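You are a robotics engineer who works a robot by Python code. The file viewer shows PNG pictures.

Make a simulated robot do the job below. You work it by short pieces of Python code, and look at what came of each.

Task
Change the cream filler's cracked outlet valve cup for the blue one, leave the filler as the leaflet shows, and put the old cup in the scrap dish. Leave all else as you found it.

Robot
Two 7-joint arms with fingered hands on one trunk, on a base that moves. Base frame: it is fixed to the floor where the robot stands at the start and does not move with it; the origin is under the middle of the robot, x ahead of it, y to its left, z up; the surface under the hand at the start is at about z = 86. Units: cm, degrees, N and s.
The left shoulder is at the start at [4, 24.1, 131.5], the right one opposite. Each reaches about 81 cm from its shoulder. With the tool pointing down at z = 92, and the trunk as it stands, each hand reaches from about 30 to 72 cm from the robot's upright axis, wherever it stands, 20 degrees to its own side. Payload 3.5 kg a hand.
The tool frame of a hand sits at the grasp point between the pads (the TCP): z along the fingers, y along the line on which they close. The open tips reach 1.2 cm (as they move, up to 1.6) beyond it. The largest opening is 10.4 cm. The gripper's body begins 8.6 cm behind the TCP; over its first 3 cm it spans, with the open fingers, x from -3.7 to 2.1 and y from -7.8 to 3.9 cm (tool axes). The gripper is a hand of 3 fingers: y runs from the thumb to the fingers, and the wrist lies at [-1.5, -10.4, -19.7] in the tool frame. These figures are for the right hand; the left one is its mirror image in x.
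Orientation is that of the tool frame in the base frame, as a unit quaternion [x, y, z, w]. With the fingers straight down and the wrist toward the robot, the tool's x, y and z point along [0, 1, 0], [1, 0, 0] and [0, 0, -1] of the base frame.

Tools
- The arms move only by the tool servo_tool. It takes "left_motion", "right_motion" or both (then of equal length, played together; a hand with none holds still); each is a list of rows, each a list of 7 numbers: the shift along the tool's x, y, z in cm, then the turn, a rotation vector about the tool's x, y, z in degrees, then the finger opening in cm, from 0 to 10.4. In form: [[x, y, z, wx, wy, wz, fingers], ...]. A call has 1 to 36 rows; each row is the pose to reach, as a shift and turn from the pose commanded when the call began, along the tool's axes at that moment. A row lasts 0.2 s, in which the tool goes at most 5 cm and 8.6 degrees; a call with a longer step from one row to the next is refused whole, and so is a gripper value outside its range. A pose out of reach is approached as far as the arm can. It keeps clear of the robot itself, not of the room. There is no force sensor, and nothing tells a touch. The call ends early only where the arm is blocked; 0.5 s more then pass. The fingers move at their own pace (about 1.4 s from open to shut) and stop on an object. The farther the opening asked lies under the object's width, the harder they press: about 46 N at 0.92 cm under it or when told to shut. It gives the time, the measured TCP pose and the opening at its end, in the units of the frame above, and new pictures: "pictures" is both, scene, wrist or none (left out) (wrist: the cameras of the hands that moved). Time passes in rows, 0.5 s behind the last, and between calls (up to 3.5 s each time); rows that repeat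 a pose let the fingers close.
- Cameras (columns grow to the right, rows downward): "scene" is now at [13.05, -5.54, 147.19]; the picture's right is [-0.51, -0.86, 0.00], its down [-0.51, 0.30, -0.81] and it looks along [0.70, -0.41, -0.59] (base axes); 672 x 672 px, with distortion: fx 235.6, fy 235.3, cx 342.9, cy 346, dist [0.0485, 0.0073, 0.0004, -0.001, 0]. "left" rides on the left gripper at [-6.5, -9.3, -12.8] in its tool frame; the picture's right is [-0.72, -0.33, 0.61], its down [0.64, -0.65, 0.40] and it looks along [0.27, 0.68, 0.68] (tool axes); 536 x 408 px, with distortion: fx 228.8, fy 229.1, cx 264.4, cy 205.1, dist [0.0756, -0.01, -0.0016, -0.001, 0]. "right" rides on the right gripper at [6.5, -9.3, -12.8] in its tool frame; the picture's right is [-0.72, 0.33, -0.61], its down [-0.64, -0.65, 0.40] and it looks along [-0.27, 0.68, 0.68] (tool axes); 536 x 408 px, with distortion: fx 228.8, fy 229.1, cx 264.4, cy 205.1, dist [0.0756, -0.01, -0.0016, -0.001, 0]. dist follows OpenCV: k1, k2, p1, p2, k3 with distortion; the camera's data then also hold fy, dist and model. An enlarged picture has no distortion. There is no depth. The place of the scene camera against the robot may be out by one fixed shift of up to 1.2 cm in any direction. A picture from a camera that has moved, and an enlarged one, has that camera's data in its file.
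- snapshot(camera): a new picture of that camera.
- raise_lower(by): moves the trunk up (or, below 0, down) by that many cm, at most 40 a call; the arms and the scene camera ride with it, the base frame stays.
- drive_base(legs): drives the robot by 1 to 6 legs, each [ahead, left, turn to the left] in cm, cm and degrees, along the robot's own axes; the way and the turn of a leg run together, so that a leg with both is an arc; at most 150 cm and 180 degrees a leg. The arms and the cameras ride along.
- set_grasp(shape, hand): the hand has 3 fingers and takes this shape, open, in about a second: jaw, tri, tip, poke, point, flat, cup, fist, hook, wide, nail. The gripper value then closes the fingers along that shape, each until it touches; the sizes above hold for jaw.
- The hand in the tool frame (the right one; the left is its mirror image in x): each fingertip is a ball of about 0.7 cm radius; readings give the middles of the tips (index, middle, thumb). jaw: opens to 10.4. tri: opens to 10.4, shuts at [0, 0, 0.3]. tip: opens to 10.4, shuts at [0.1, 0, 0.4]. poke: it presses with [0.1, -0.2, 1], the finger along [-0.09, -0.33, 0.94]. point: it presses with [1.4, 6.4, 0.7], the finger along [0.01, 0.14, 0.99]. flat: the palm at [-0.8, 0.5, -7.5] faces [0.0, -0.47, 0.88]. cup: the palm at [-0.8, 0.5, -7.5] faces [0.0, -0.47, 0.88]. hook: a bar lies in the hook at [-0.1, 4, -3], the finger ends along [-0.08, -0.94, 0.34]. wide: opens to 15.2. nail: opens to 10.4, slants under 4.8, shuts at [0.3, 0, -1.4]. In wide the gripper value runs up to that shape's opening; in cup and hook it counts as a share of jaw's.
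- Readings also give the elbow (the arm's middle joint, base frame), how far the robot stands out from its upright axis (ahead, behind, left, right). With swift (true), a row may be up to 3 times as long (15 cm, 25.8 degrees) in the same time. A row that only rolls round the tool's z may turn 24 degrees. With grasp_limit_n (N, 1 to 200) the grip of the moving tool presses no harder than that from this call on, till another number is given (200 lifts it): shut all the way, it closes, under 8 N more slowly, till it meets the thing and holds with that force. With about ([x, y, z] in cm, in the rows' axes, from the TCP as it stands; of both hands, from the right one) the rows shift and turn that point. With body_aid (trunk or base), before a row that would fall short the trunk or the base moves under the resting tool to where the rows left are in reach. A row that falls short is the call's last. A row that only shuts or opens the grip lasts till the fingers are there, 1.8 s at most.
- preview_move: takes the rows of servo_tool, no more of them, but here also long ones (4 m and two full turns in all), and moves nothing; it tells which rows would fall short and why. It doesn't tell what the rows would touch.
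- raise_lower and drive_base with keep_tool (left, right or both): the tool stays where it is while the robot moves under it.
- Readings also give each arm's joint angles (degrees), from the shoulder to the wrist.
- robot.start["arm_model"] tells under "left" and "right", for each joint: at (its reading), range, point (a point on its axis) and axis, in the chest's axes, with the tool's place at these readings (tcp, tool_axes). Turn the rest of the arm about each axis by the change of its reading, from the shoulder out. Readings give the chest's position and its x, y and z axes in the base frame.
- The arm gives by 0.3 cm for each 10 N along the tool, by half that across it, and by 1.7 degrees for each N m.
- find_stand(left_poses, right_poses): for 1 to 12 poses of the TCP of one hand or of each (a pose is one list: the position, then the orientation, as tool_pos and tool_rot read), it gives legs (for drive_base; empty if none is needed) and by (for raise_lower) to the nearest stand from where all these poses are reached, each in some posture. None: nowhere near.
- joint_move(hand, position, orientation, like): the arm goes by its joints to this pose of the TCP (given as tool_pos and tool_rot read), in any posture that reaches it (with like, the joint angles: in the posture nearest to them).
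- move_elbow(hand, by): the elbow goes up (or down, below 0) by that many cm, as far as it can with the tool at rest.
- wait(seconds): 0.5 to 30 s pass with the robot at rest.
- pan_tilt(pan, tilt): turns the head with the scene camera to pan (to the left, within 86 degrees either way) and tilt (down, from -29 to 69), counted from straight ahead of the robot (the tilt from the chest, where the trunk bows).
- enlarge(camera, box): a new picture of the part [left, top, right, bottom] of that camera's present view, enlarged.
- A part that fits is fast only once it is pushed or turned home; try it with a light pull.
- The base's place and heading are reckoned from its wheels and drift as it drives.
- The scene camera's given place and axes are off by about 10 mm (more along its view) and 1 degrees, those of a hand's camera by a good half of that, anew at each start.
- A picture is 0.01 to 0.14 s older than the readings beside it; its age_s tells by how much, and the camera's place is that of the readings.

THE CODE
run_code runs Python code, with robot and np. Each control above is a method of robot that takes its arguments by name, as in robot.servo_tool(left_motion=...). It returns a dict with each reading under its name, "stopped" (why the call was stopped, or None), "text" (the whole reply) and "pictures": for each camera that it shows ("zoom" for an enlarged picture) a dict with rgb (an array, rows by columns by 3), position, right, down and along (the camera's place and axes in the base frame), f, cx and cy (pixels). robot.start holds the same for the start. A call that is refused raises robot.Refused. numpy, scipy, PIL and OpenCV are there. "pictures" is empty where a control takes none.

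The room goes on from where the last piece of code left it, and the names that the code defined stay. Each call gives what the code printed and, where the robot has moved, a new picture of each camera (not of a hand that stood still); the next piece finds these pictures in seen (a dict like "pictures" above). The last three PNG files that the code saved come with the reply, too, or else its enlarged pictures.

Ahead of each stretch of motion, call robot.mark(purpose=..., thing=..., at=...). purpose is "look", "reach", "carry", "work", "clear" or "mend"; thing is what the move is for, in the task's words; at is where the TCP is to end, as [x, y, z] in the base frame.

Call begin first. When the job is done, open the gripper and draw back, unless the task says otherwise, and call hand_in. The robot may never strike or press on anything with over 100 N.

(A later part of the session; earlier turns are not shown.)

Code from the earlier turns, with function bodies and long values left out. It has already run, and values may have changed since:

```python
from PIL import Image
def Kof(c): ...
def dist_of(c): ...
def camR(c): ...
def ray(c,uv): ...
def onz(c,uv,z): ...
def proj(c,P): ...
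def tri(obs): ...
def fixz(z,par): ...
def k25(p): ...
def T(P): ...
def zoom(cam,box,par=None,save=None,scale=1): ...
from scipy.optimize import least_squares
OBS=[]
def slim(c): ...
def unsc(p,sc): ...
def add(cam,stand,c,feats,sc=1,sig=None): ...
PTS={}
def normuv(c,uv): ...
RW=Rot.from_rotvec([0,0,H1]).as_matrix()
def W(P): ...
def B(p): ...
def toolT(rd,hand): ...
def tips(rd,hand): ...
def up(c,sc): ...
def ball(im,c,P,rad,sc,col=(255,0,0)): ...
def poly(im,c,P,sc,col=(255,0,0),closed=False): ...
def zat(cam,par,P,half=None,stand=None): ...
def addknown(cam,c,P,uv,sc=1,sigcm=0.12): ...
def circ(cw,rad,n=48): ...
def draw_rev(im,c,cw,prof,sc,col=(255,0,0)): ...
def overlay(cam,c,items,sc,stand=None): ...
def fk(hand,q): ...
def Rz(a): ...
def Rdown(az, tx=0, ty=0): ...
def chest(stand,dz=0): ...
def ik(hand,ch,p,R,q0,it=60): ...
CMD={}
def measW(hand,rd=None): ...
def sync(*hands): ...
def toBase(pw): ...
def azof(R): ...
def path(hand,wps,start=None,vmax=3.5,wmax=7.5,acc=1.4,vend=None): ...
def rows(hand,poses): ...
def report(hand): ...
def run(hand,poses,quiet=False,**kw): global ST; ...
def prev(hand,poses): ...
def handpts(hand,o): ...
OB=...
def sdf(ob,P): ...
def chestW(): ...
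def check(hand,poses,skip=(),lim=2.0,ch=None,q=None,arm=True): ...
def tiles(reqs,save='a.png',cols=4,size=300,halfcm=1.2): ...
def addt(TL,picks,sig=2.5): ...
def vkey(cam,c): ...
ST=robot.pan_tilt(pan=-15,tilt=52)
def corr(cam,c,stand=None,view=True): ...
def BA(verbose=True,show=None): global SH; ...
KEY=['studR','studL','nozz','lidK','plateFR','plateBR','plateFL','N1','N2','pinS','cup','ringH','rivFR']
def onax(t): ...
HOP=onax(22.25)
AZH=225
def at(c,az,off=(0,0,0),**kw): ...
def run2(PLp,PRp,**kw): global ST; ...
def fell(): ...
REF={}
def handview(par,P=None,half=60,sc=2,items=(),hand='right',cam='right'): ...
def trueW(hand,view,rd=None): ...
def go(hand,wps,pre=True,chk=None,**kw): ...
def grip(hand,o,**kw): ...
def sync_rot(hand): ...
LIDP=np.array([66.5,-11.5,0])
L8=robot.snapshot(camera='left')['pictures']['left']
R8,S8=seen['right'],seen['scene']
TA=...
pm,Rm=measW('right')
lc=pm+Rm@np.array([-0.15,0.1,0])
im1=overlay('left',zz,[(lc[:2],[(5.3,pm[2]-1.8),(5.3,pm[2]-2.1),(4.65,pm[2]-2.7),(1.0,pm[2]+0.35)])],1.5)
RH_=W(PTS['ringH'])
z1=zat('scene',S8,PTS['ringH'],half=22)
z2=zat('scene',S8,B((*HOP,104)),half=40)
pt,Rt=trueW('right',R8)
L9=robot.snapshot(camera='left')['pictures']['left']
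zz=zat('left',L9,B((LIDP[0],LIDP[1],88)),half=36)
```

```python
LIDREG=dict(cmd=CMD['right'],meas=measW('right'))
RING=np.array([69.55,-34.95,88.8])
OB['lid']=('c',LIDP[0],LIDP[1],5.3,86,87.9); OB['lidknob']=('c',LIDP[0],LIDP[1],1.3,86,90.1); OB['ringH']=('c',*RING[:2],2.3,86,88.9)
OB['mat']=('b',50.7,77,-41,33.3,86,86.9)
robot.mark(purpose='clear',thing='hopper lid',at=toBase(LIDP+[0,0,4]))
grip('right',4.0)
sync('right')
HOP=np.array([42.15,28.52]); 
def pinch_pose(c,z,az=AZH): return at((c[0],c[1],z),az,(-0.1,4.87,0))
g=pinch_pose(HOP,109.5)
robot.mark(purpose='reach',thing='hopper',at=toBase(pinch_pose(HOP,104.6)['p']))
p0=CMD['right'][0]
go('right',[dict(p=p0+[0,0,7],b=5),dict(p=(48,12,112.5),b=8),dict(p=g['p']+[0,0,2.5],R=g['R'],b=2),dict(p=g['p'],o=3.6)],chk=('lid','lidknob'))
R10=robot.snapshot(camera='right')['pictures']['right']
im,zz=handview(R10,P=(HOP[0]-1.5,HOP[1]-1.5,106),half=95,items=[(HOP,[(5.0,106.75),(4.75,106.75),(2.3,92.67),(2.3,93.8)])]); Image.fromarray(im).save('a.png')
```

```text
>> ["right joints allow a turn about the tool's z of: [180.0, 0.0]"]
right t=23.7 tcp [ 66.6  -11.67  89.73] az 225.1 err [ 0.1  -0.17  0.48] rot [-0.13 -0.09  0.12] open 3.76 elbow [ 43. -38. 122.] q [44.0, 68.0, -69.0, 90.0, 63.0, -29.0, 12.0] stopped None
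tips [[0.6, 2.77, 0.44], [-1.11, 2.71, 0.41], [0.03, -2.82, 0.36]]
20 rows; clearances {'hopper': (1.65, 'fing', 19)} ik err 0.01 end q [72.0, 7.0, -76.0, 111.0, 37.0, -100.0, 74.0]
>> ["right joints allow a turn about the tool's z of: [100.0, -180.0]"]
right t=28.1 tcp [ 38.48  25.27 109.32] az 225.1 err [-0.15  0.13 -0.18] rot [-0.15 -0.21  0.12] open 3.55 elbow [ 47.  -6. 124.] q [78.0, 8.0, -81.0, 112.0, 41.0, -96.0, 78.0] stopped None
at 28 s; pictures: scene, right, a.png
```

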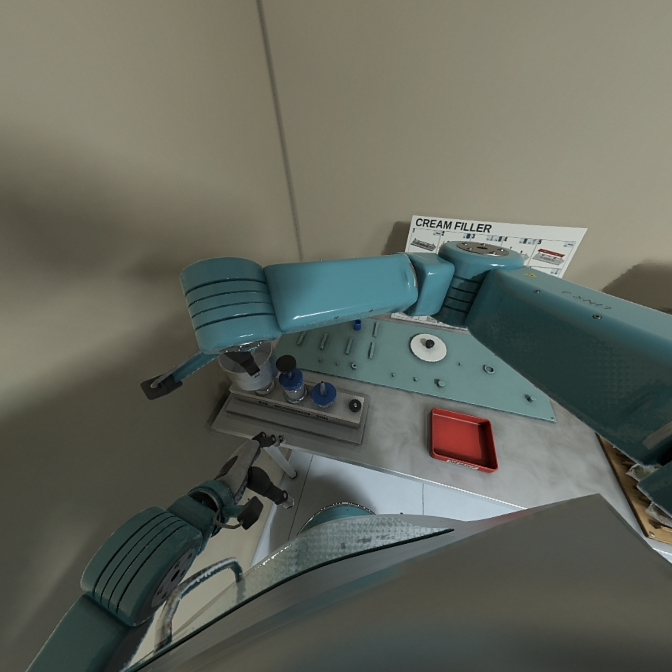

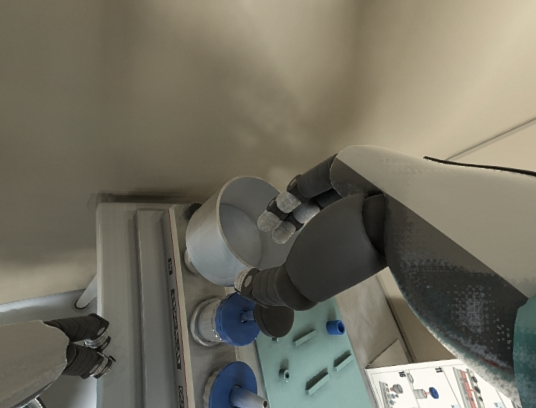

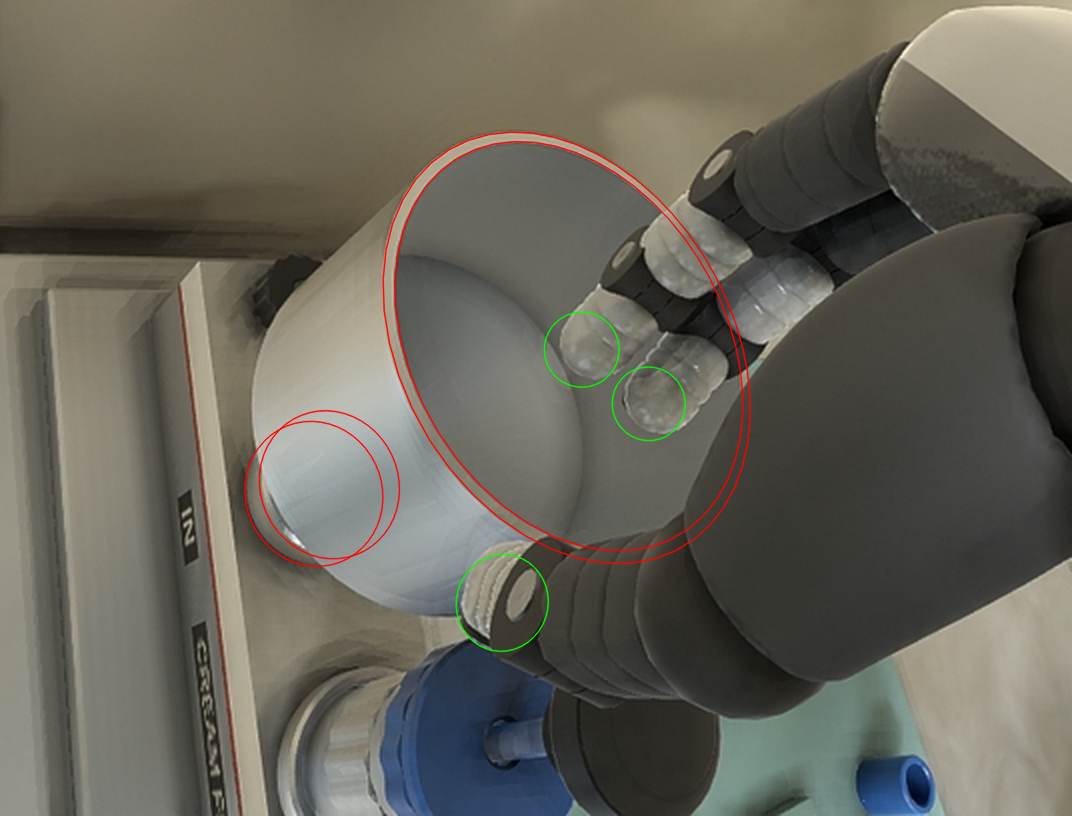

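```python
sync('right')
g=pinch_pose(HOP,104.6)
go('right',[dict(p=g['p'],R=g['R'],o=2.6)],vmax=1.5)
grip('right',0,grasp_limit_n=200)
HOPG=dict(cmd=CMD['right'],meas=measW('right'))
R11=robot.snapshot(camera='right')['pictures']['right']; HOPG['view']=R11
HOPG['zoom']=zat('right',R11,B((HOP[0]-1.5,HOP[1]-1.5,104)),half=105)
robot.mark(purpose='carry',thing='hopper',at=toBase(pinch_pose(RING,99)['p']))
go('right',[dict(p=g['p']+[0,0,0.7])],vmax=0.3)
L=robot.snapshot(camera='left')['pictures']['left']
zz=zat('left',L,B((*HOP,94.5)),half=36)
Image.fromarray(np.hstack([REF['neck']['rgb'],zz['rgb']])).save('a.png')
```

```text
>> ["right joints allow a turn about the tool's z of: [100.0, -170.0]"]
right t=29.6 tcp [ 38.56  25.16 104.66] az 225.0 err [-0.08  0.02  0.06] rot [ 0.32 -0.17  0.02] open 2.56 elbow [ 47.  -7. 122.] q [73.0, 9.0, -86.0, 110.0, 35.0, -91.0, 80.0] stopped None
>> ["right joints allow a turn about the tool's z of: [100.0, -170.0]"]
right t=31.2 tcp [ 38.6   25.16 104.61] az 225.0 err [-0.04  0.02  0.01] rot [ 0.21 -0.15  0.02] open 0.0 elbow [ 47.  -7. 122.] q [73.0, 9.0, -86.0, 110.0, 35.0, -91.0, 80.0] stopped None
tips [[0.59, 0.28, 0.34], [-1.04, 0.37, 0.34], [0.03, -0.68, 0.18]]
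>> ["right joints allow a turn about the tool's z of: [100.0, -170.0]"]
right t=32.3 tcp [ 38.7   25.05 105.2 ] az 225.1 err [ 0.06 -0.09 -0.1 ] rot [ 0.34 -0.06  0.12] open 0.0 elbow [ 47.  -7. 122.] q [74.0, 9.0, -85.0, 111.0, 36.0, -92.0, 79.0] stopped None
at 32 s; pictures: scene, right, a.png
```

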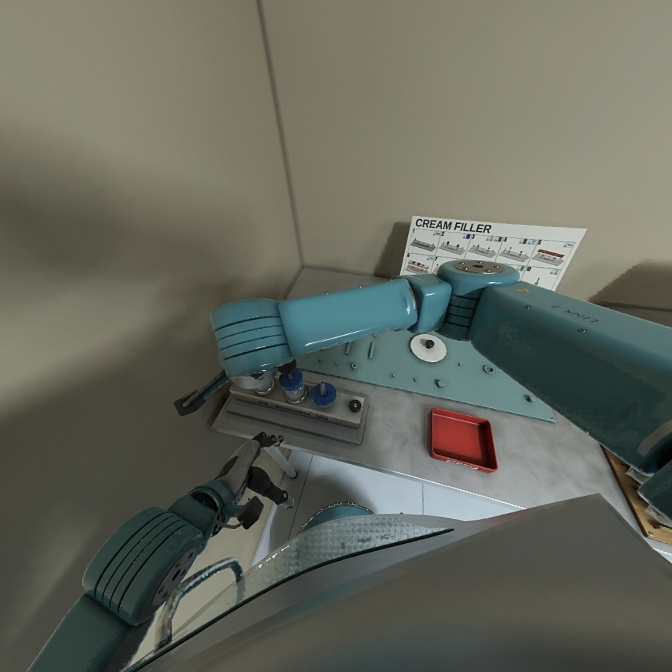

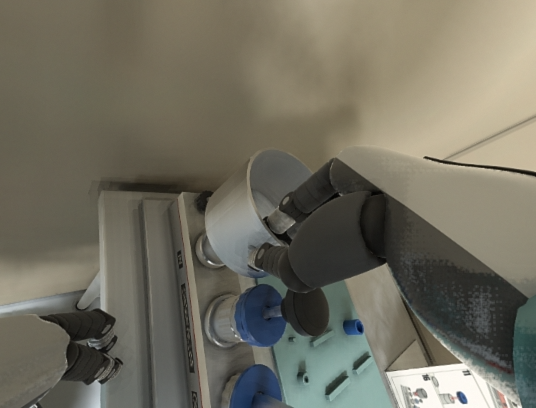

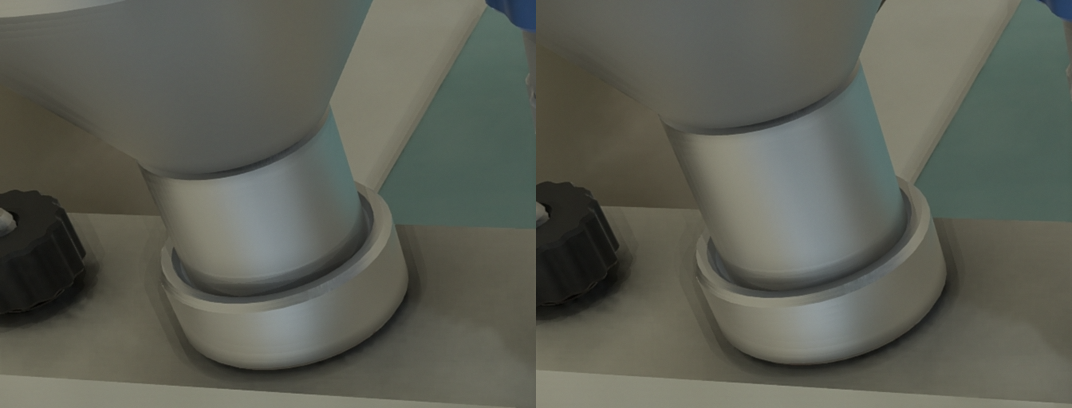

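```python
go('right',[dict(p=g['p']+[0,0,3.2])],vmax=0.7)
L=robot.snapshot(camera='left')['pictures']['left']; R12=robot.snapshot(camera='right')['pictures']['right']
zl=zat('left',L,B((*HOP,96.5)),half=50)
Image.fromarray(up(zl,2)).save('a.png')
def samezoom(cam,par,ref):
    return zoom(cam,ref['box'],par)
box=[170,130,360,300]
zr=zoom('right',box,R12)
a=np.array(Image.fromarray(R11['rgb'][130:300,170:360]).resize((760,680),Image.LANCZOS)); b_=np.array(Image.fromarray(R12['rgb'][130:300,170:360]).resize((760,680),Image.LANCZOS))
Image.fromarray(np.hstack([a,b_])).save('b.png')
```

```text
>> ["right joints allow a turn about the tool's z of: [100.0, -180.0]"]
right t=33.6 tcp [ 38.58  25.07 107.8 ] az 225.1 err [-0.06 -0.08  0.  ] rot [0.27 0.18 0.12] open 0.0 elbow [ 47.  -7. 123.] q [76.0, 8.0, -82.0, 111.0, 39.0, -95.0, 78.0] stopped None
at 34 s; pictures: scene, right, a.png, b.png
```

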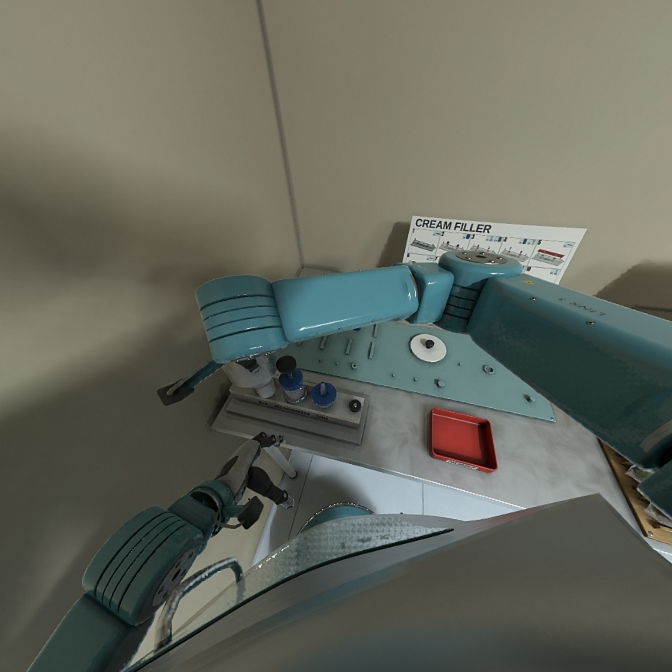

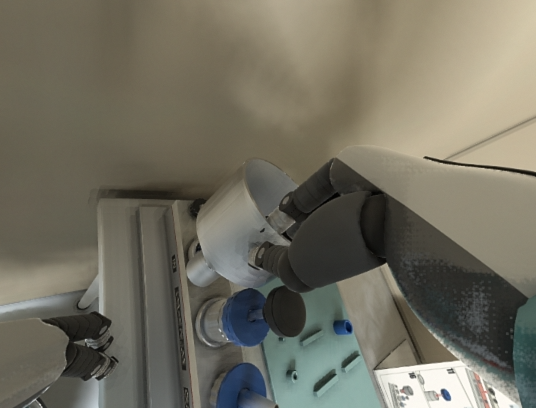

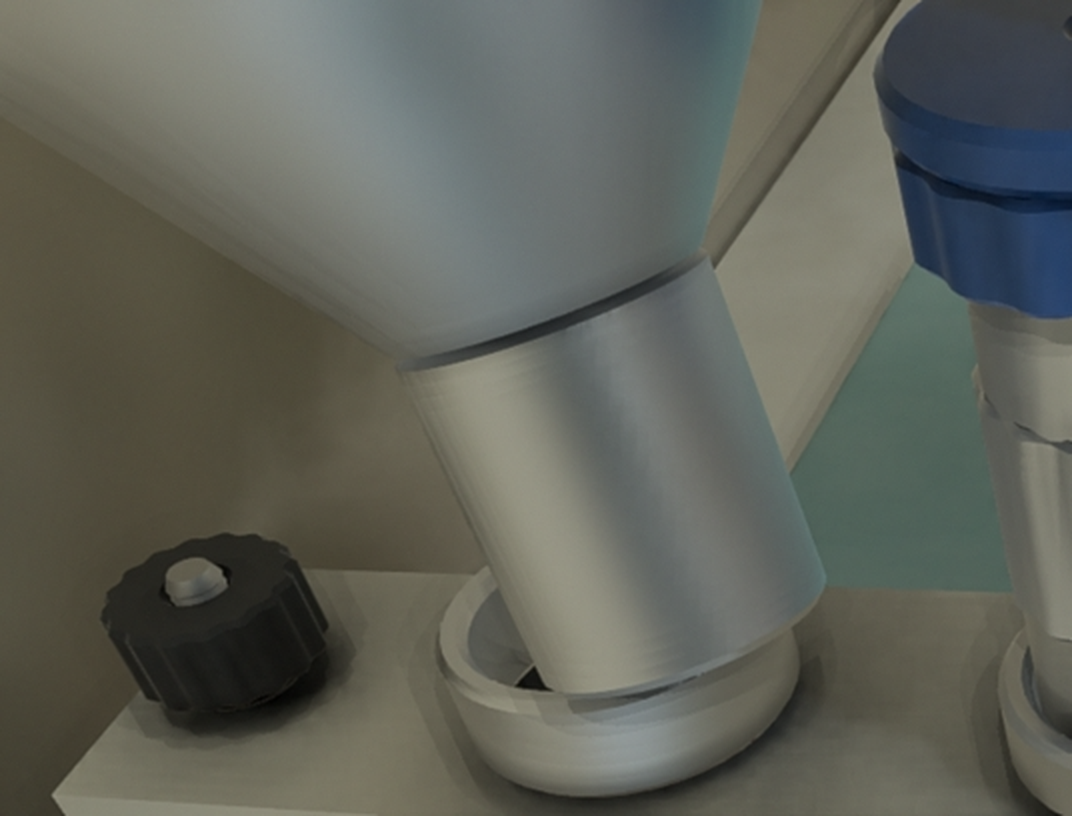

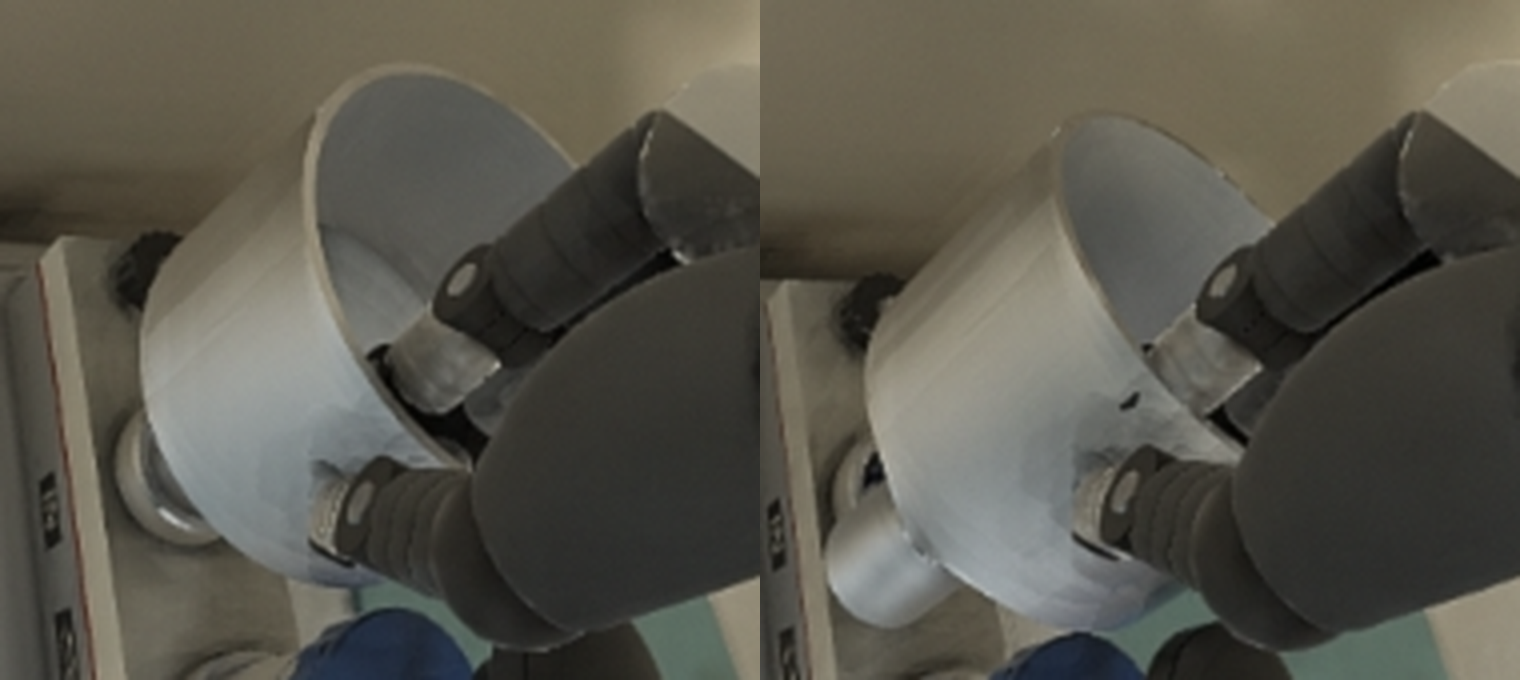

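```python
zr=zoom('right',[170,145,330,300],R12,'a.png',2.4)
S12=robot.snapshot(camera='scene')['pictures']['scene']
zs=zat('scene',S12,B((*HOP,98)),half=36); Image.fromarray(up(zs,1.5)).save('b.png')
```

```text
at 34 s; pictures: a.png, b.png
```

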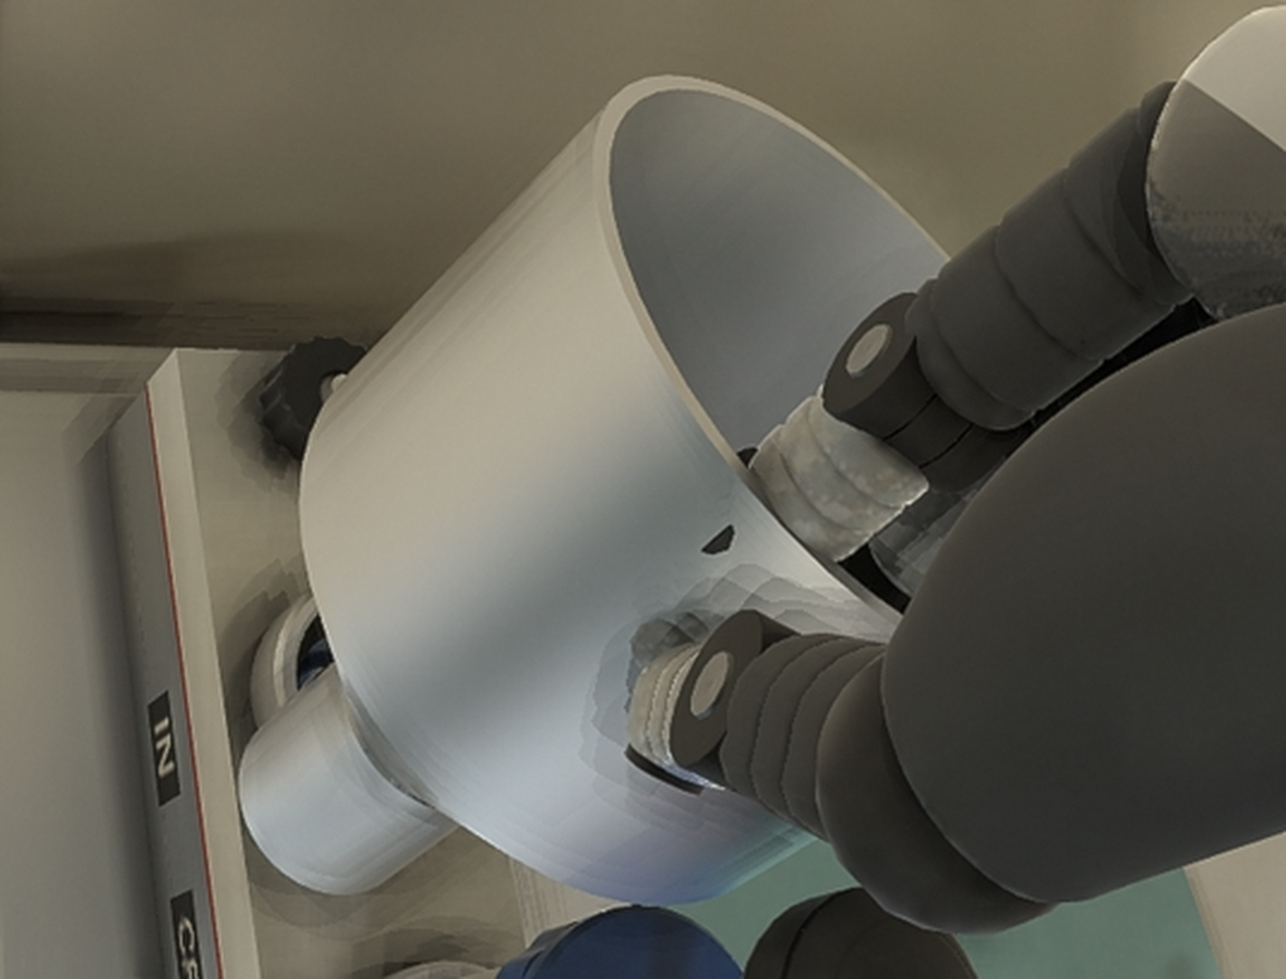

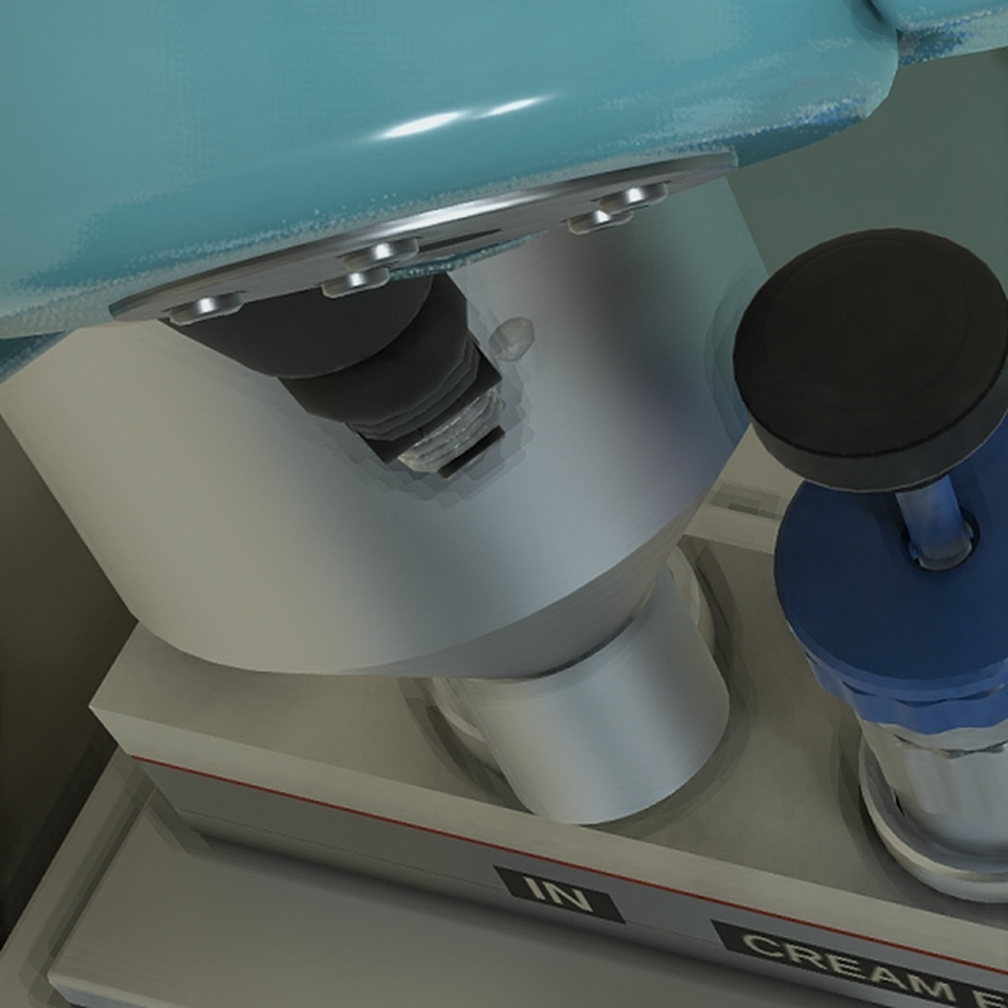

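```python
def circ3(c,a,rad,n=120):
    a=np.array(a,float)/np.linalg.norm(a); u=np.cross(a,[1,0,0.]); u/=np.linalg.norm(u); v=np.cross(a,u)
    t=np.linspace(0,2*np.pi,n+1); return B(np.array(c)+rad*(np.outer(np.cos(t),u)+np.outer(np.sin(t),v)))
def circ_res(cc,pts,c,a,rad):
    """signed miss (cm) of the rays through pts from the circle, measured across the rays"""
    uv=proj(cc,circ3(c,a,rad,180)); A,Bp=uv[:-1],uv[1:]; out=[]
    s=((B(c)-cc['position'])@cc['along'])/cc['f']; ctr=uv[:-1].mean(0)
    for p in np.atleast_2d(pts):
        d=Bp-A; t=np.clip(((p-A)*d).sum(1)/(d*d).sum(1),0,1); q=A+t[:,None]*d; e=np.linalg.norm(q-p,axis=1); j=e.argmin()
        n=np.array([d[j,1],-d[j,0]]); n/=np.linalg.norm(n); n*=np.sign(n@(q[j]-ctr)); out.append((p-q[j])@n*s)
    return np.array(out)
def sil_res(cc,pts,c,a,rad):
    """miss of rays from a cylinder's outline"""
    out=[]; a=RW@(np.array(a,float)/np.linalg.norm(a))
    for p in np.atleast_2d(pts):
        o,d=ray(cc,p); n=np.cross(d,a); n/=np.linalg.norm(n); out.append(abs((o-B(c))@n)-rad)
    return np.array(out)
def P_(pts,sc): return (np.array(pts,float)+.5)/sc-.5
cr,cl,cs=corr('right',zr),corr('left',zl),corr('scene',zs)
D=[(cr,'rim',P_([(597,125),(630,85),(670,75),(740,93),(830,147),(900,210),(594,190),(612,270),(660,370),(720,458),(790,533),(870,598)],2.4)),
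   (cr,'low',P_([(301,480),(305,560),(335,665),(390,750),(440,810),(530,870),(620,900),(680,903)],2.4)),
   (cr,'bot',P_([(240,790),(252,835),(290,878),(335,893),(375,887)],2.4)),
   (cl,'bot',P_([(560,693),(610,695),(690,675),(770,635),(820,597)],2)),
   (cl,'top',P_([(402,373),(470,363),(560,333),(650,293),(708,260)],2)),
   (cs,'bot',P_([(535,814),(585,823),(650,808),(705,765),(729,715)],1.5)),
   (cs,'low',P_([(170,645),(250,670),(360,669),(500,630),(620,560),(700,497)],1.5))]
SIL=[(cl,1.0,P_([(410,395),(545,680),(715,275),(822,565)],2))]
def hres(x):
    c=x[:3]; a=np.array([x[3],x[4],1.]); a/=np.linalg.norm(a); hl,ht,hb,rn=x[5:9]
    G=dict(rim=(0,5.0),low=(hl,5.0),top=(ht,rn),bot=(hb,rn))
    return np.concatenate([circ_res(cc,p,c-a*G[k][0],a,G[k][1]) for cc,k,p in D]+[sil_res(cc,p,c,a,rn) for cc,_,p in SIL])
sol=least_squares(hres,[42.5,28.8,109,0.12,0.12,6.5,11.1,15,1.78],x_scale=[1,1,1,.1,.1,1,1,1,.3]); x=sol.x
print(x,np.abs(sol.fun).max(),sol.fun.std())
a=np.array([x[3],x[4],1.]); a/=np.linalg.norm(a); pm,Rm=measW('right')
print('tilt',np.degrees(np.arccos(a[2])),'bottom',x[:3]-a*x[7],'in tool: rim',(x[:3]-pm)@Rm,'axis',a@Rm,'bottom',(x[:3]-a*x[7]-pm)@Rm)
HP=dict(low=x[5],top=x[6],bot=x[7],rn=x[8]); HT=((x[:3]-a*x[7]-pm)@Rm,a@Rm)
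```

```text
[ 42.36  28.94 108.49   0.19   0.21   6.55  10.59  13.96   1.77] 0.1508756621803137 0.06096578507768493
tilt 15.626140800321686 bottom [39.8  26.18 95.05] in tool: rim [ 0.06  5.41 -0.69] axis [ 0.01  0.27 -0.96] bottom [-0.15  1.64 12.75]
at 34 s; pictures: none, as the robot has not moved
```

```python
OB.pop('hopper'); OB['neck']=('c',*HOP,2.35,92,93.9)
def hop_pts(HT):
    bot,a=HT; u=np.cross(a,[1,0,0.]);u/=np.linalg.norm(u);v=np.cross(a,u); t=np.linspace(0,2*np.pi,24)
    return np.vstack([bot+a*h+r_*(np.outer(np.cos(t),u)+np.outer(np.sin(t),v)) for h,r_ in ((0,1.8),(3.4,1.8),(5.4,3.4),(7.4,5),(9.5,5),(11.7,5),(14,5))])
def check_load(poses,pts,skip=(),lim=3):
    worst={}
    for i,(p,R,o) in enumerate(poses):
        P=pts@R.T+p
        for n,ob in OB.items():
            if n in skip: continue
            d=sdf(ob,P).min()
            if d<worst.get(n,(lim,))[0]: worst[n]=(round(float(d),2),i)
    print('load clearances',worst)
def hop_at(c,az,tx,HT): return at(c,az,HT[0],tx=tx)
wps=[dict(**hop_at((HOP[0]+0.5,HOP[1]+0.3,97.2),225,-15,HT),b=1.5,v=1.5),dict(**hop_at((56,28,98),222,-17,HT),b=7),dict(**hop_at((63,-10,98),210,-17,HT),b=10),dict(**hop_at((RING[0],RING[1],95.5),200,-17,HT),b=3),dict(**hop_at((RING[0],RING[1],91.0),200,-17,HT),v=1.5)]
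P=path('right',wps,vmax=3,wmax=4,acc=0.8); check('right',P); check_load(P,hop_pts(HT)); r=prev('right',P)
```

```text
33 rows; clearances {} ik err 0.01 end q [66.0, 111.0, -100.0, 104.0, 41.0, 1.0, 50.0]
load clearances {'neck': (0.86, 0), 'knob': (0.25, 0), 'pump': (1.26, 0), 'body': (2.16, 0), 'leaflet': (2.16, 32), 'ringH': (2.05, 32)}
33 rows; every row is in reach
right fingertips at the last pose, as now bent (base frame): [[59.0, -71.2, 102.3], [59.0, -72.9, 102.3], [58.0, -71.7, 102.3]]
at 34 s; pictures: scene
```

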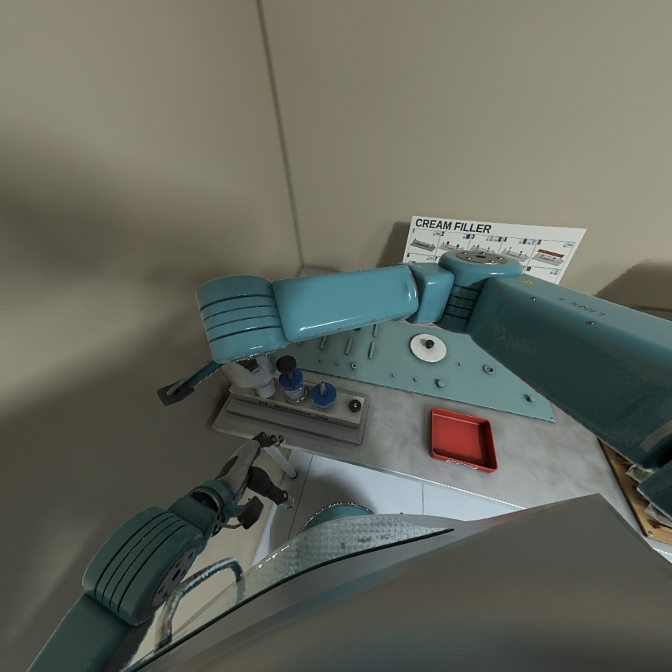

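```python
SC=W(corr('scene',S12)['position']); LC=W(corr('left',L)['position']); print(SC,LC)
def los(eye,tgt,pose,hand='right',q=None,skipf=True):
    p,R,o=pose; C,rad,tag=handpts(hand,o); P=C@R.T+p
    q,e,el,wr=ik(hand,chestW(),p,R,ST[hand+'_joint angles'] if q is None else q); t=np.linspace(0,1,8)[:,None]
    P=np.vstack([P,el*(1-t)+wr*t]); rad=np.r_[rad,[4.7]*8]; tag=tag+['forearm']*8
    d=np.array(tgt)-eye; Ln=np.linalg.norm(d); d=d/Ln; s=np.clip((P-eye)@d,0,Ln); dist=np.linalg.norm(P-eye-s[:,None]*d,axis=1)-rad
    j=dist.argmin(); return round(float(dist[j]),1),tag[j]
for az in (165,175,185,200,225):
    w2=wps[:2]+[dict(**hop_at((63,-10,98),(222+az)/2-5,-17,HT),b=10),dict(**hop_at((RING[0],RING[1],95.5),az,-17,HT),b=3),dict(**hop_at((RING[0],RING[1],91.0),az,-17,HT),v=1.5)]
    P=path('right',w2,vmax=3,wmax=4,acc=0.8); q=check('right',P); print(az,los(SC,RING+[-1,1,0],P[-1],q=q))
```

```text
[ 19.36   4.49 143.81] [ 19.86  14.86 107.63]
32 rows; clearances {} ik err 1.24 end q [62.0, 104.0, -93.0, 123.0, 11.0, -54.0, 106.0]
165 (3.6, 'cam')
33 rows; clearances {} ik err 1.15 end q [66.0, 108.0, -98.0, 120.0, 7.0, -39.0, 101.0]
175 (5.5, 'cam')
33 rows; clearances {} ik err 0.87 end q [73.0, 111.0, -104.0, 115.0, 9.0, -23.0, 89.0]
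185 (8.3, 'thumb')
33 rows; clearances {} ik err 0.22 end q [66.0, 111.0, -100.0, 104.0, 37.0, 1.0, 54.0]
200 (9.2, 'fing')
34 rows; clearances {} ik err 0.01 end q [101.0, 106.0, -121.0, 78.0, 154.0, -41.0, -85.0]
225 (10.7, 'fing')
at 34 s; pictures: none, as the robot has not moved
```

```python
AZR=185
w2=wps[:2]+[dict(**hop_at((67,-8,97),205,-17,HT),b=10),dict(**hop_at((RING[0],RING[1],95.5),AZR,-17,HT),b=3),dict(**hop_at((RING[0],RING[1],91.0),AZR,-17,HT),v=1.5)]
P=path('right',w2,vmax=3,wmax=4,acc=0.8); check('right',P); check_load(P,hop_pts(HT))
robot.mark(purpose='carry',thing='hopper',at=toBase(P[-1][0]-[0,0,4]))
go('right',w2,vmax=3,wmax=4,acc=0.8)
R13=robot.snapshot(camera='right')['pictures']['right']; S13=robot.snapshot(camera='scene')['pictures']['scene']
zr=zoom('right',[170,145,330,300],R13,'a.png',2.4)
zs=zat('scene',S13,B(RING+[0,0,3]),half=30); Image.fromarray(up(zs,1.5)).save('b.png')
```

```text
33 rows; clearances {} ik err 0.02 end q [77.0, 112.0, -106.0, 115.0, 12.0, -23.0, 85.0]
load clearances {'neck': (0.86, 0), 'knob': (0.25, 0), 'pump': (1.26, 0), 'body': (2.16, 0), 'leaflet': (2.14, 32), 'ringH': (2.05, 32)}
>> ["right joints allow a turn about the tool's z of: [130.0, -320.0]"]
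right t=40.7 tcp [ 64.25 -35.37 102.47] az 184.7 err [-0.01 -0.11 -0.25] rot [ 0.24 -0.02 -0.22] open 0.0 elbow [ 27. -49. 133.] q [77.0, 112.0, -107.0, 115.0, 11.0, -23.0, 87.0] stopped None
at 41 s; pictures: scene, right, a.png, b.png
```

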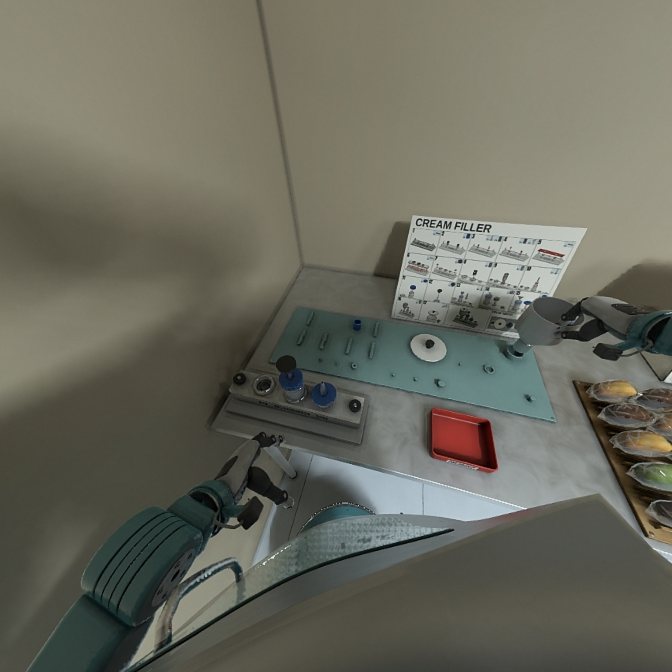

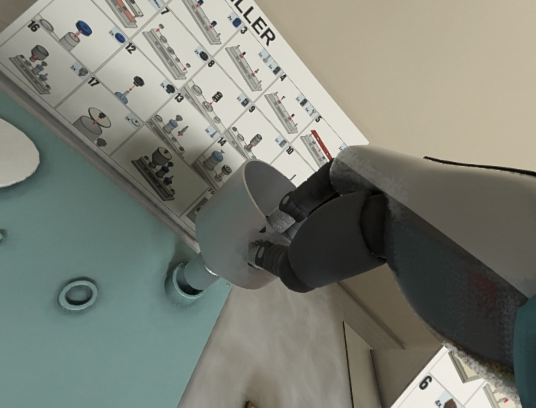

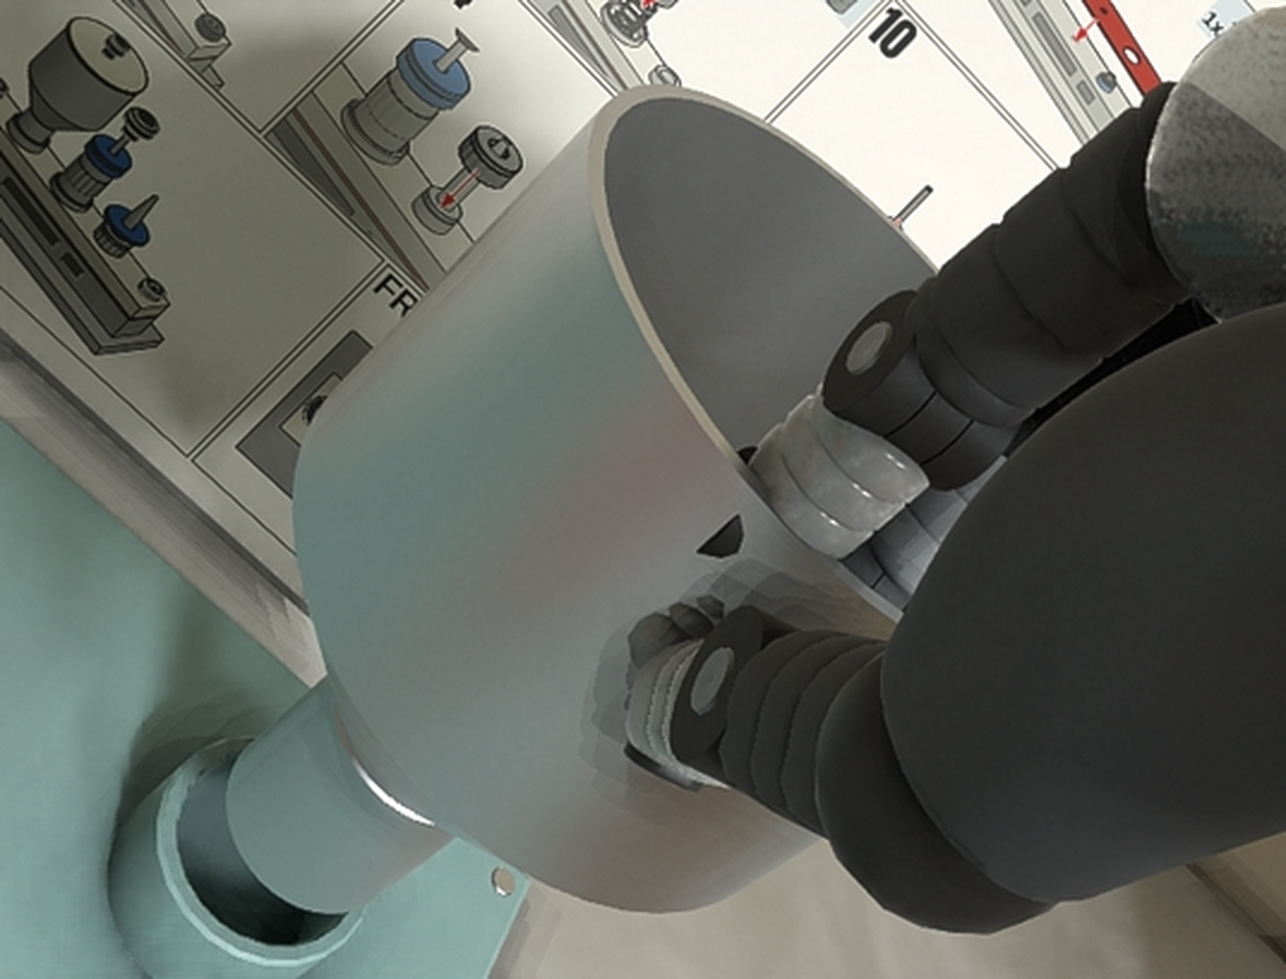

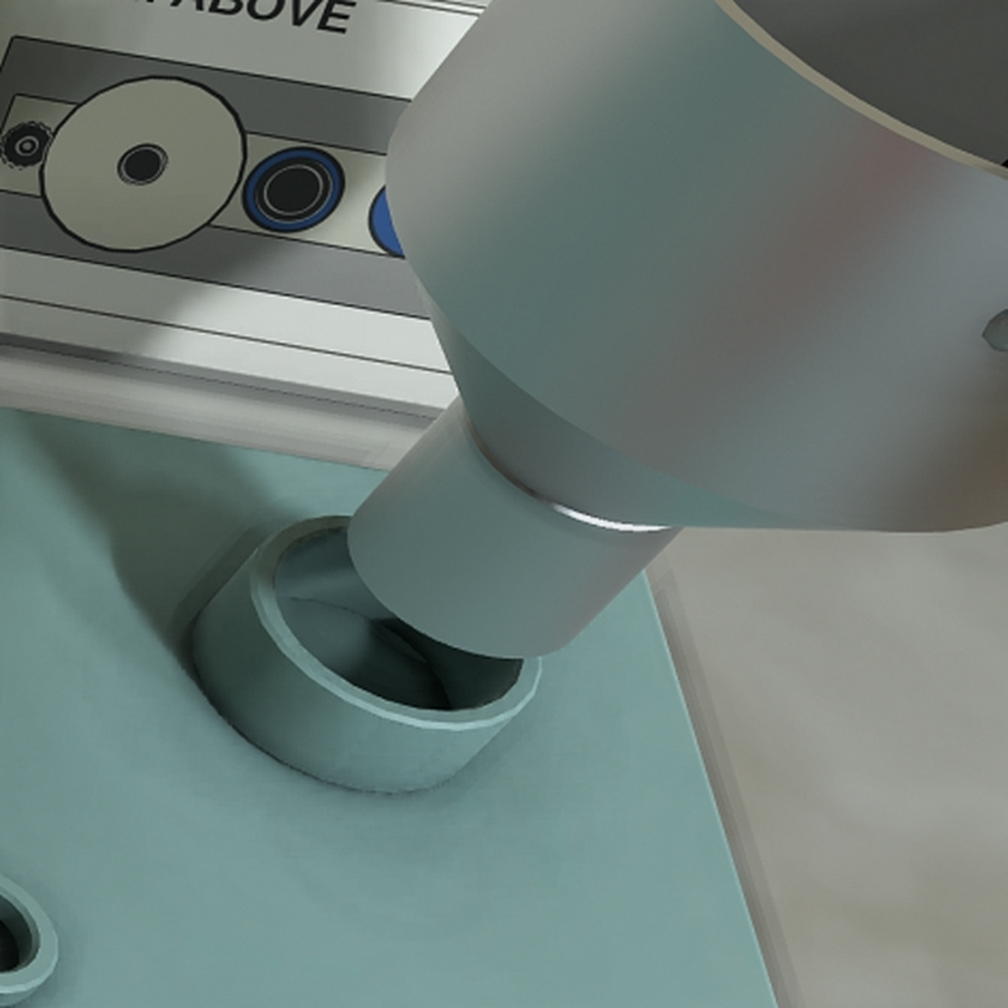

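```python
cr,cs=corr('right',zr),corr('scene',zs)
D=[(cr,'rim',P_([(592,125),(620,93),(660,85),(730,103),(820,157),(890,222),(590,190),(610,270),(660,372),(720,458),(790,533)],2.4)),
   (cr,'low',P_([(294,490),(298,570),(328,675),(385,765),(440,825),(520,880),(610,908),(670,912)],2.4)),
   (cr,'bot',P_([(226,800),(237,848),(275,895),(320,912),(358,908)],2.4)),
   (cs,'bot',P_([(348,540),(365,585),(420,632),(480,654),(530,657)],1.5)),
   (cs,'low',P_([(387,180),(410,255),(470,345),(560,420),(680,482),(800,518)],1.5)),
   (cs,'rim',P_([(715,0),(790,65),(880,123),(1000,178)],1.5))]
SIL=[(cs,1,P_([(365,505),(455,405),(585,625),(675,537)],1.5)),(cr,1,P_([(245,752),(320,683),(380,893),(448,840)],2.4))]
def hres5(x):
    return hres(np.r_[x,HP['low'],HP['top'],HP['bot'],HP['rn']])
sol=least_squares(hres5,[69.5,-35,104.7,0,0],x_scale=[1,1,1,.1,.1]); x=sol.x
a=np.array([x[3],x[4],1.]); a/=np.linalg.norm(a); pm,Rm=measW('right'); bot=x[:3]-a*HP['bot']
print(sol.fun.round(2)); print('axis',a,'bottom',bot,'in tool',(bot-pm)@Rm,a@Rm)
def fitcirc(D,c0,r0,fixr=None,fixz=None,a=(0,0,1.)):
    def f(x):
        c=[x[0],x[1],x[2] if fixz is None else fixz]
        return np.r_[np.concatenate([circ_res(cc,p,c,a,x[3] if fixr is None else fixr) for cc,p in D]),1e-3*(x[2]-c0[2]),1e-3*(x[3]-r0)]
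    s_=least_squares(f,np.r_[c0,r0]); x=s_.x.copy()
    if fixz is not None: x[2]=fixz
    if fixr is not None: x[3]=fixr
    print('circle',x,'rms',s_.fun[:-2].std().round(3)); return x
ri=fitcirc([(cs,P_([(273,585),(290,630),(340,680),(400,706),(460,711),(505,697),(523,670),(285,550),(320,531)],1.5)),(cr,P_([(177,830),(186,880),(220,925),(270,945),(320,937),(190,788)],2.4))],RING,1.85)
nb=fitcirc([(cc,p) for cc,k,p in D if k=='bot'],bot,1.77,fixr=1.77,a=a)
```

```text
[-0.03 -0.01  0.01  0.03  0.04 -0.01 -0.08 -0.05 -0.03 -0.02 -0.06 -0.09 -0.09  0.01  0.03  0.05  0.01 -0.1  -0.1  -0.02 -0.06 -0.07 -0.09 -0.05  0.    0.05
  0.07  0.07  0.08 -0.04 -0.04  0.06  0.08  0.07  0.04  0.06  0.05  0.06  0.08 -0.07 -0.08  0.06  0.08  0.01  0.02 -0.05 -0.06]
axis [0.   0.01 1.  ] bottom [ 69.14 -34.87  90.67] in tool [ 0.04  1.24 12.72] [ 0.01  0.3  -0.96]
circle [ 69.53 -34.88  88.82   1.92] rms 0.066
circle [ 69.25 -34.9   90.55   1.77] rms 0.056
at 41 s; pictures: none, as the robot has not moved
```

```python
p0=CMD['right'][0]
go('right',[dict(p=p0+[0.33,0.0,-0.8],b=0.4),dict(p=p0+[0.33,0.0,-1.65])],vmax=0.6)
R13=robot.snapshot(camera='right')['pictures']['right']; S13=robot.snapshot(camera='scene')['pictures']['scene']
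zr=zat('right',R13,B(RING+[0,0,0.5]),half=34); zs=zat('scene',S13,B(RING+[0,0,0.5]),half=18)
Image.fromarray(np.hstack([up(zr,672/408+1e-4)[:672],zs['rgb']])).save('a.png')
```

```text
>> ["right joints allow a turn about the tool's z of: [130.0, -320.0]"]
right t=41.9 tcp [ 64.4  -35.41 100.9 ] az 184.7 err [-0.18 -0.15 -0.17] rot [ 0.24 -0.02 -0.22] open 0.0 elbow [ 28. -49. 132.] q [81.0, 110.0, -112.0, 112.0, 6.0, -23.0, 90.0] stopped None
at 42 s; pictures: scene, right, a.png
```

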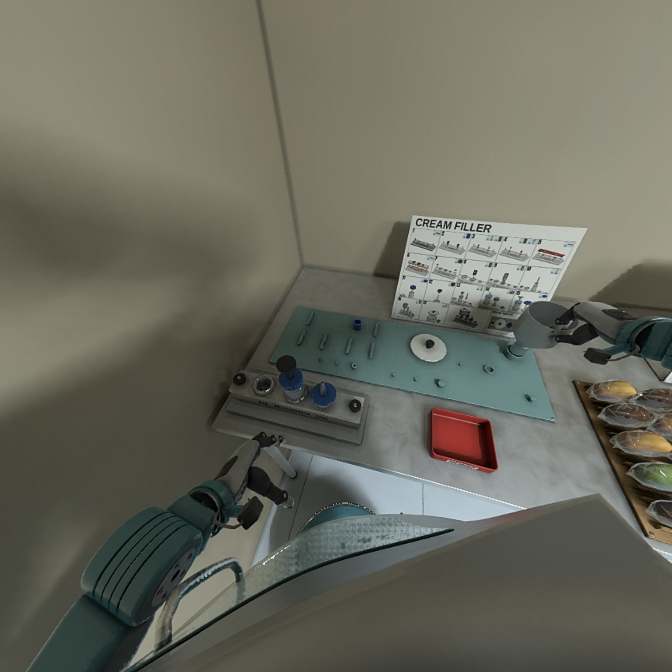

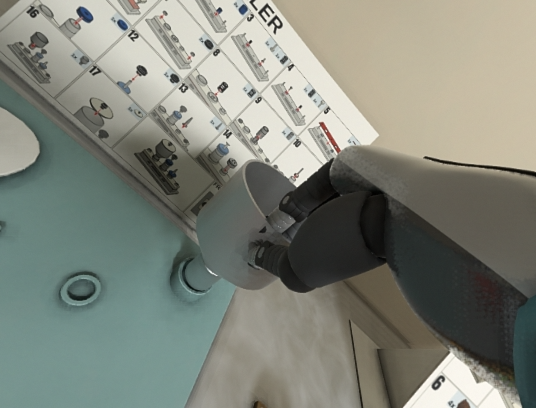

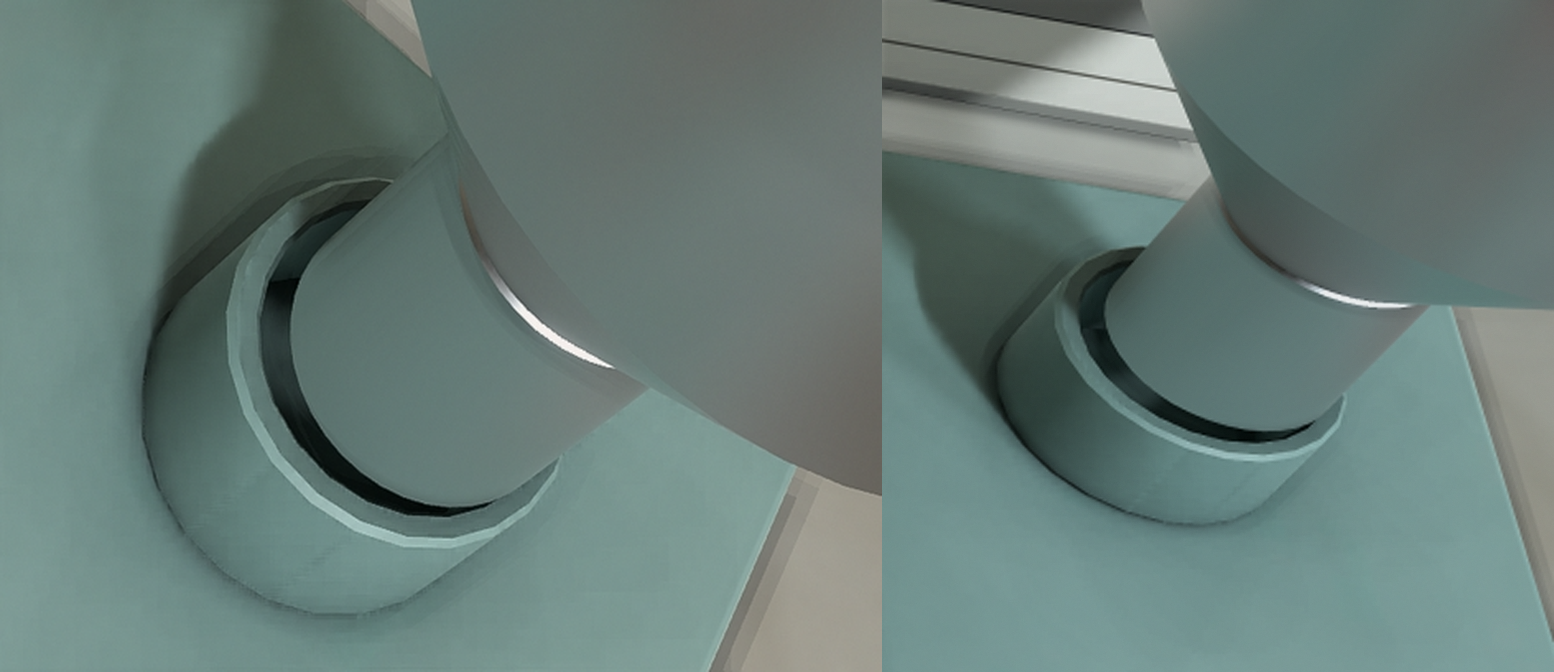

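```python
cr,cs=corr('right',zr),corr('scene',zs); k=672/408
ri=fitcirc([(cs,np.array([(1080,300),(1086,340),(1115,385),(1165,422),(1225,441),(1280,440),(1310,425),(1100,275)])-[882,0]),(cr,P_([(260,320),(265,385),(300,450),(350,492),(410,515),(470,512),(275,262),(315,218)],k))],RING,1.85)
nb=fitcirc([(cs,np.array([(1105,320),(1118,360),(1160,402),(1220,427),(1270,431),(1305,420)])-[882,0]),(cr,P_([(291,325),(300,385),(335,448),(390,492),(450,506),(495,499)],k))],bot,1.77,fixr=1.77)
print(nb[:3]-ri[:3])
```

```text
circle [ 69.52 -34.92  88.77   1.92] rms 0.022
circle [ 69.67 -35.16  88.74   1.77] rms 0.03
[ 0.15 -0.24 -0.02]
at 42 s; pictures: none, as the robot has not moved
```

```python
p0=CMD['right'][0]
go('right',[dict(p=p0+[-0.05,0.17,-0.1],b=0.1),dict(p=p0+[-0.05,0.17,-2.15])],vmax=0.5)
R13=robot.snapshot(camera='right')['pictures']['right']; S13=robot.snapshot(camera='scene')['pictures']['scene']
zr=zat('right',R13,B(RING+[0,0,0.5]),half=34); zs=zat('scene',S13,B(RING+[0,0,0.5]),half=18)
it=[(ri[:2],[(1.77,86.85+HP['bot']-HP['top'])])]
Image.fromarray(np.hstack([overlay('right',zr,it,672/408+1e-4)[:672],overlay('scene',zs,it,1)])).save('a.png')
```

```text
>> ["right joints allow a turn about the tool's z of: [120.0, -310.0]"]
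right t=43.1 tcp [ 64.47 -35.23  98.79] az 184.7 err [-0.07 -0.13 -0.13] rot [ 0.24 -0.02 -0.22] open 0.0 elbow [ 29. -48. 131.] q [86.0, 108.0, -120.0, 111.0, -1.0, -23.0, 96.0] stopped None
at 43 s; pictures: scene, right, a.png
```

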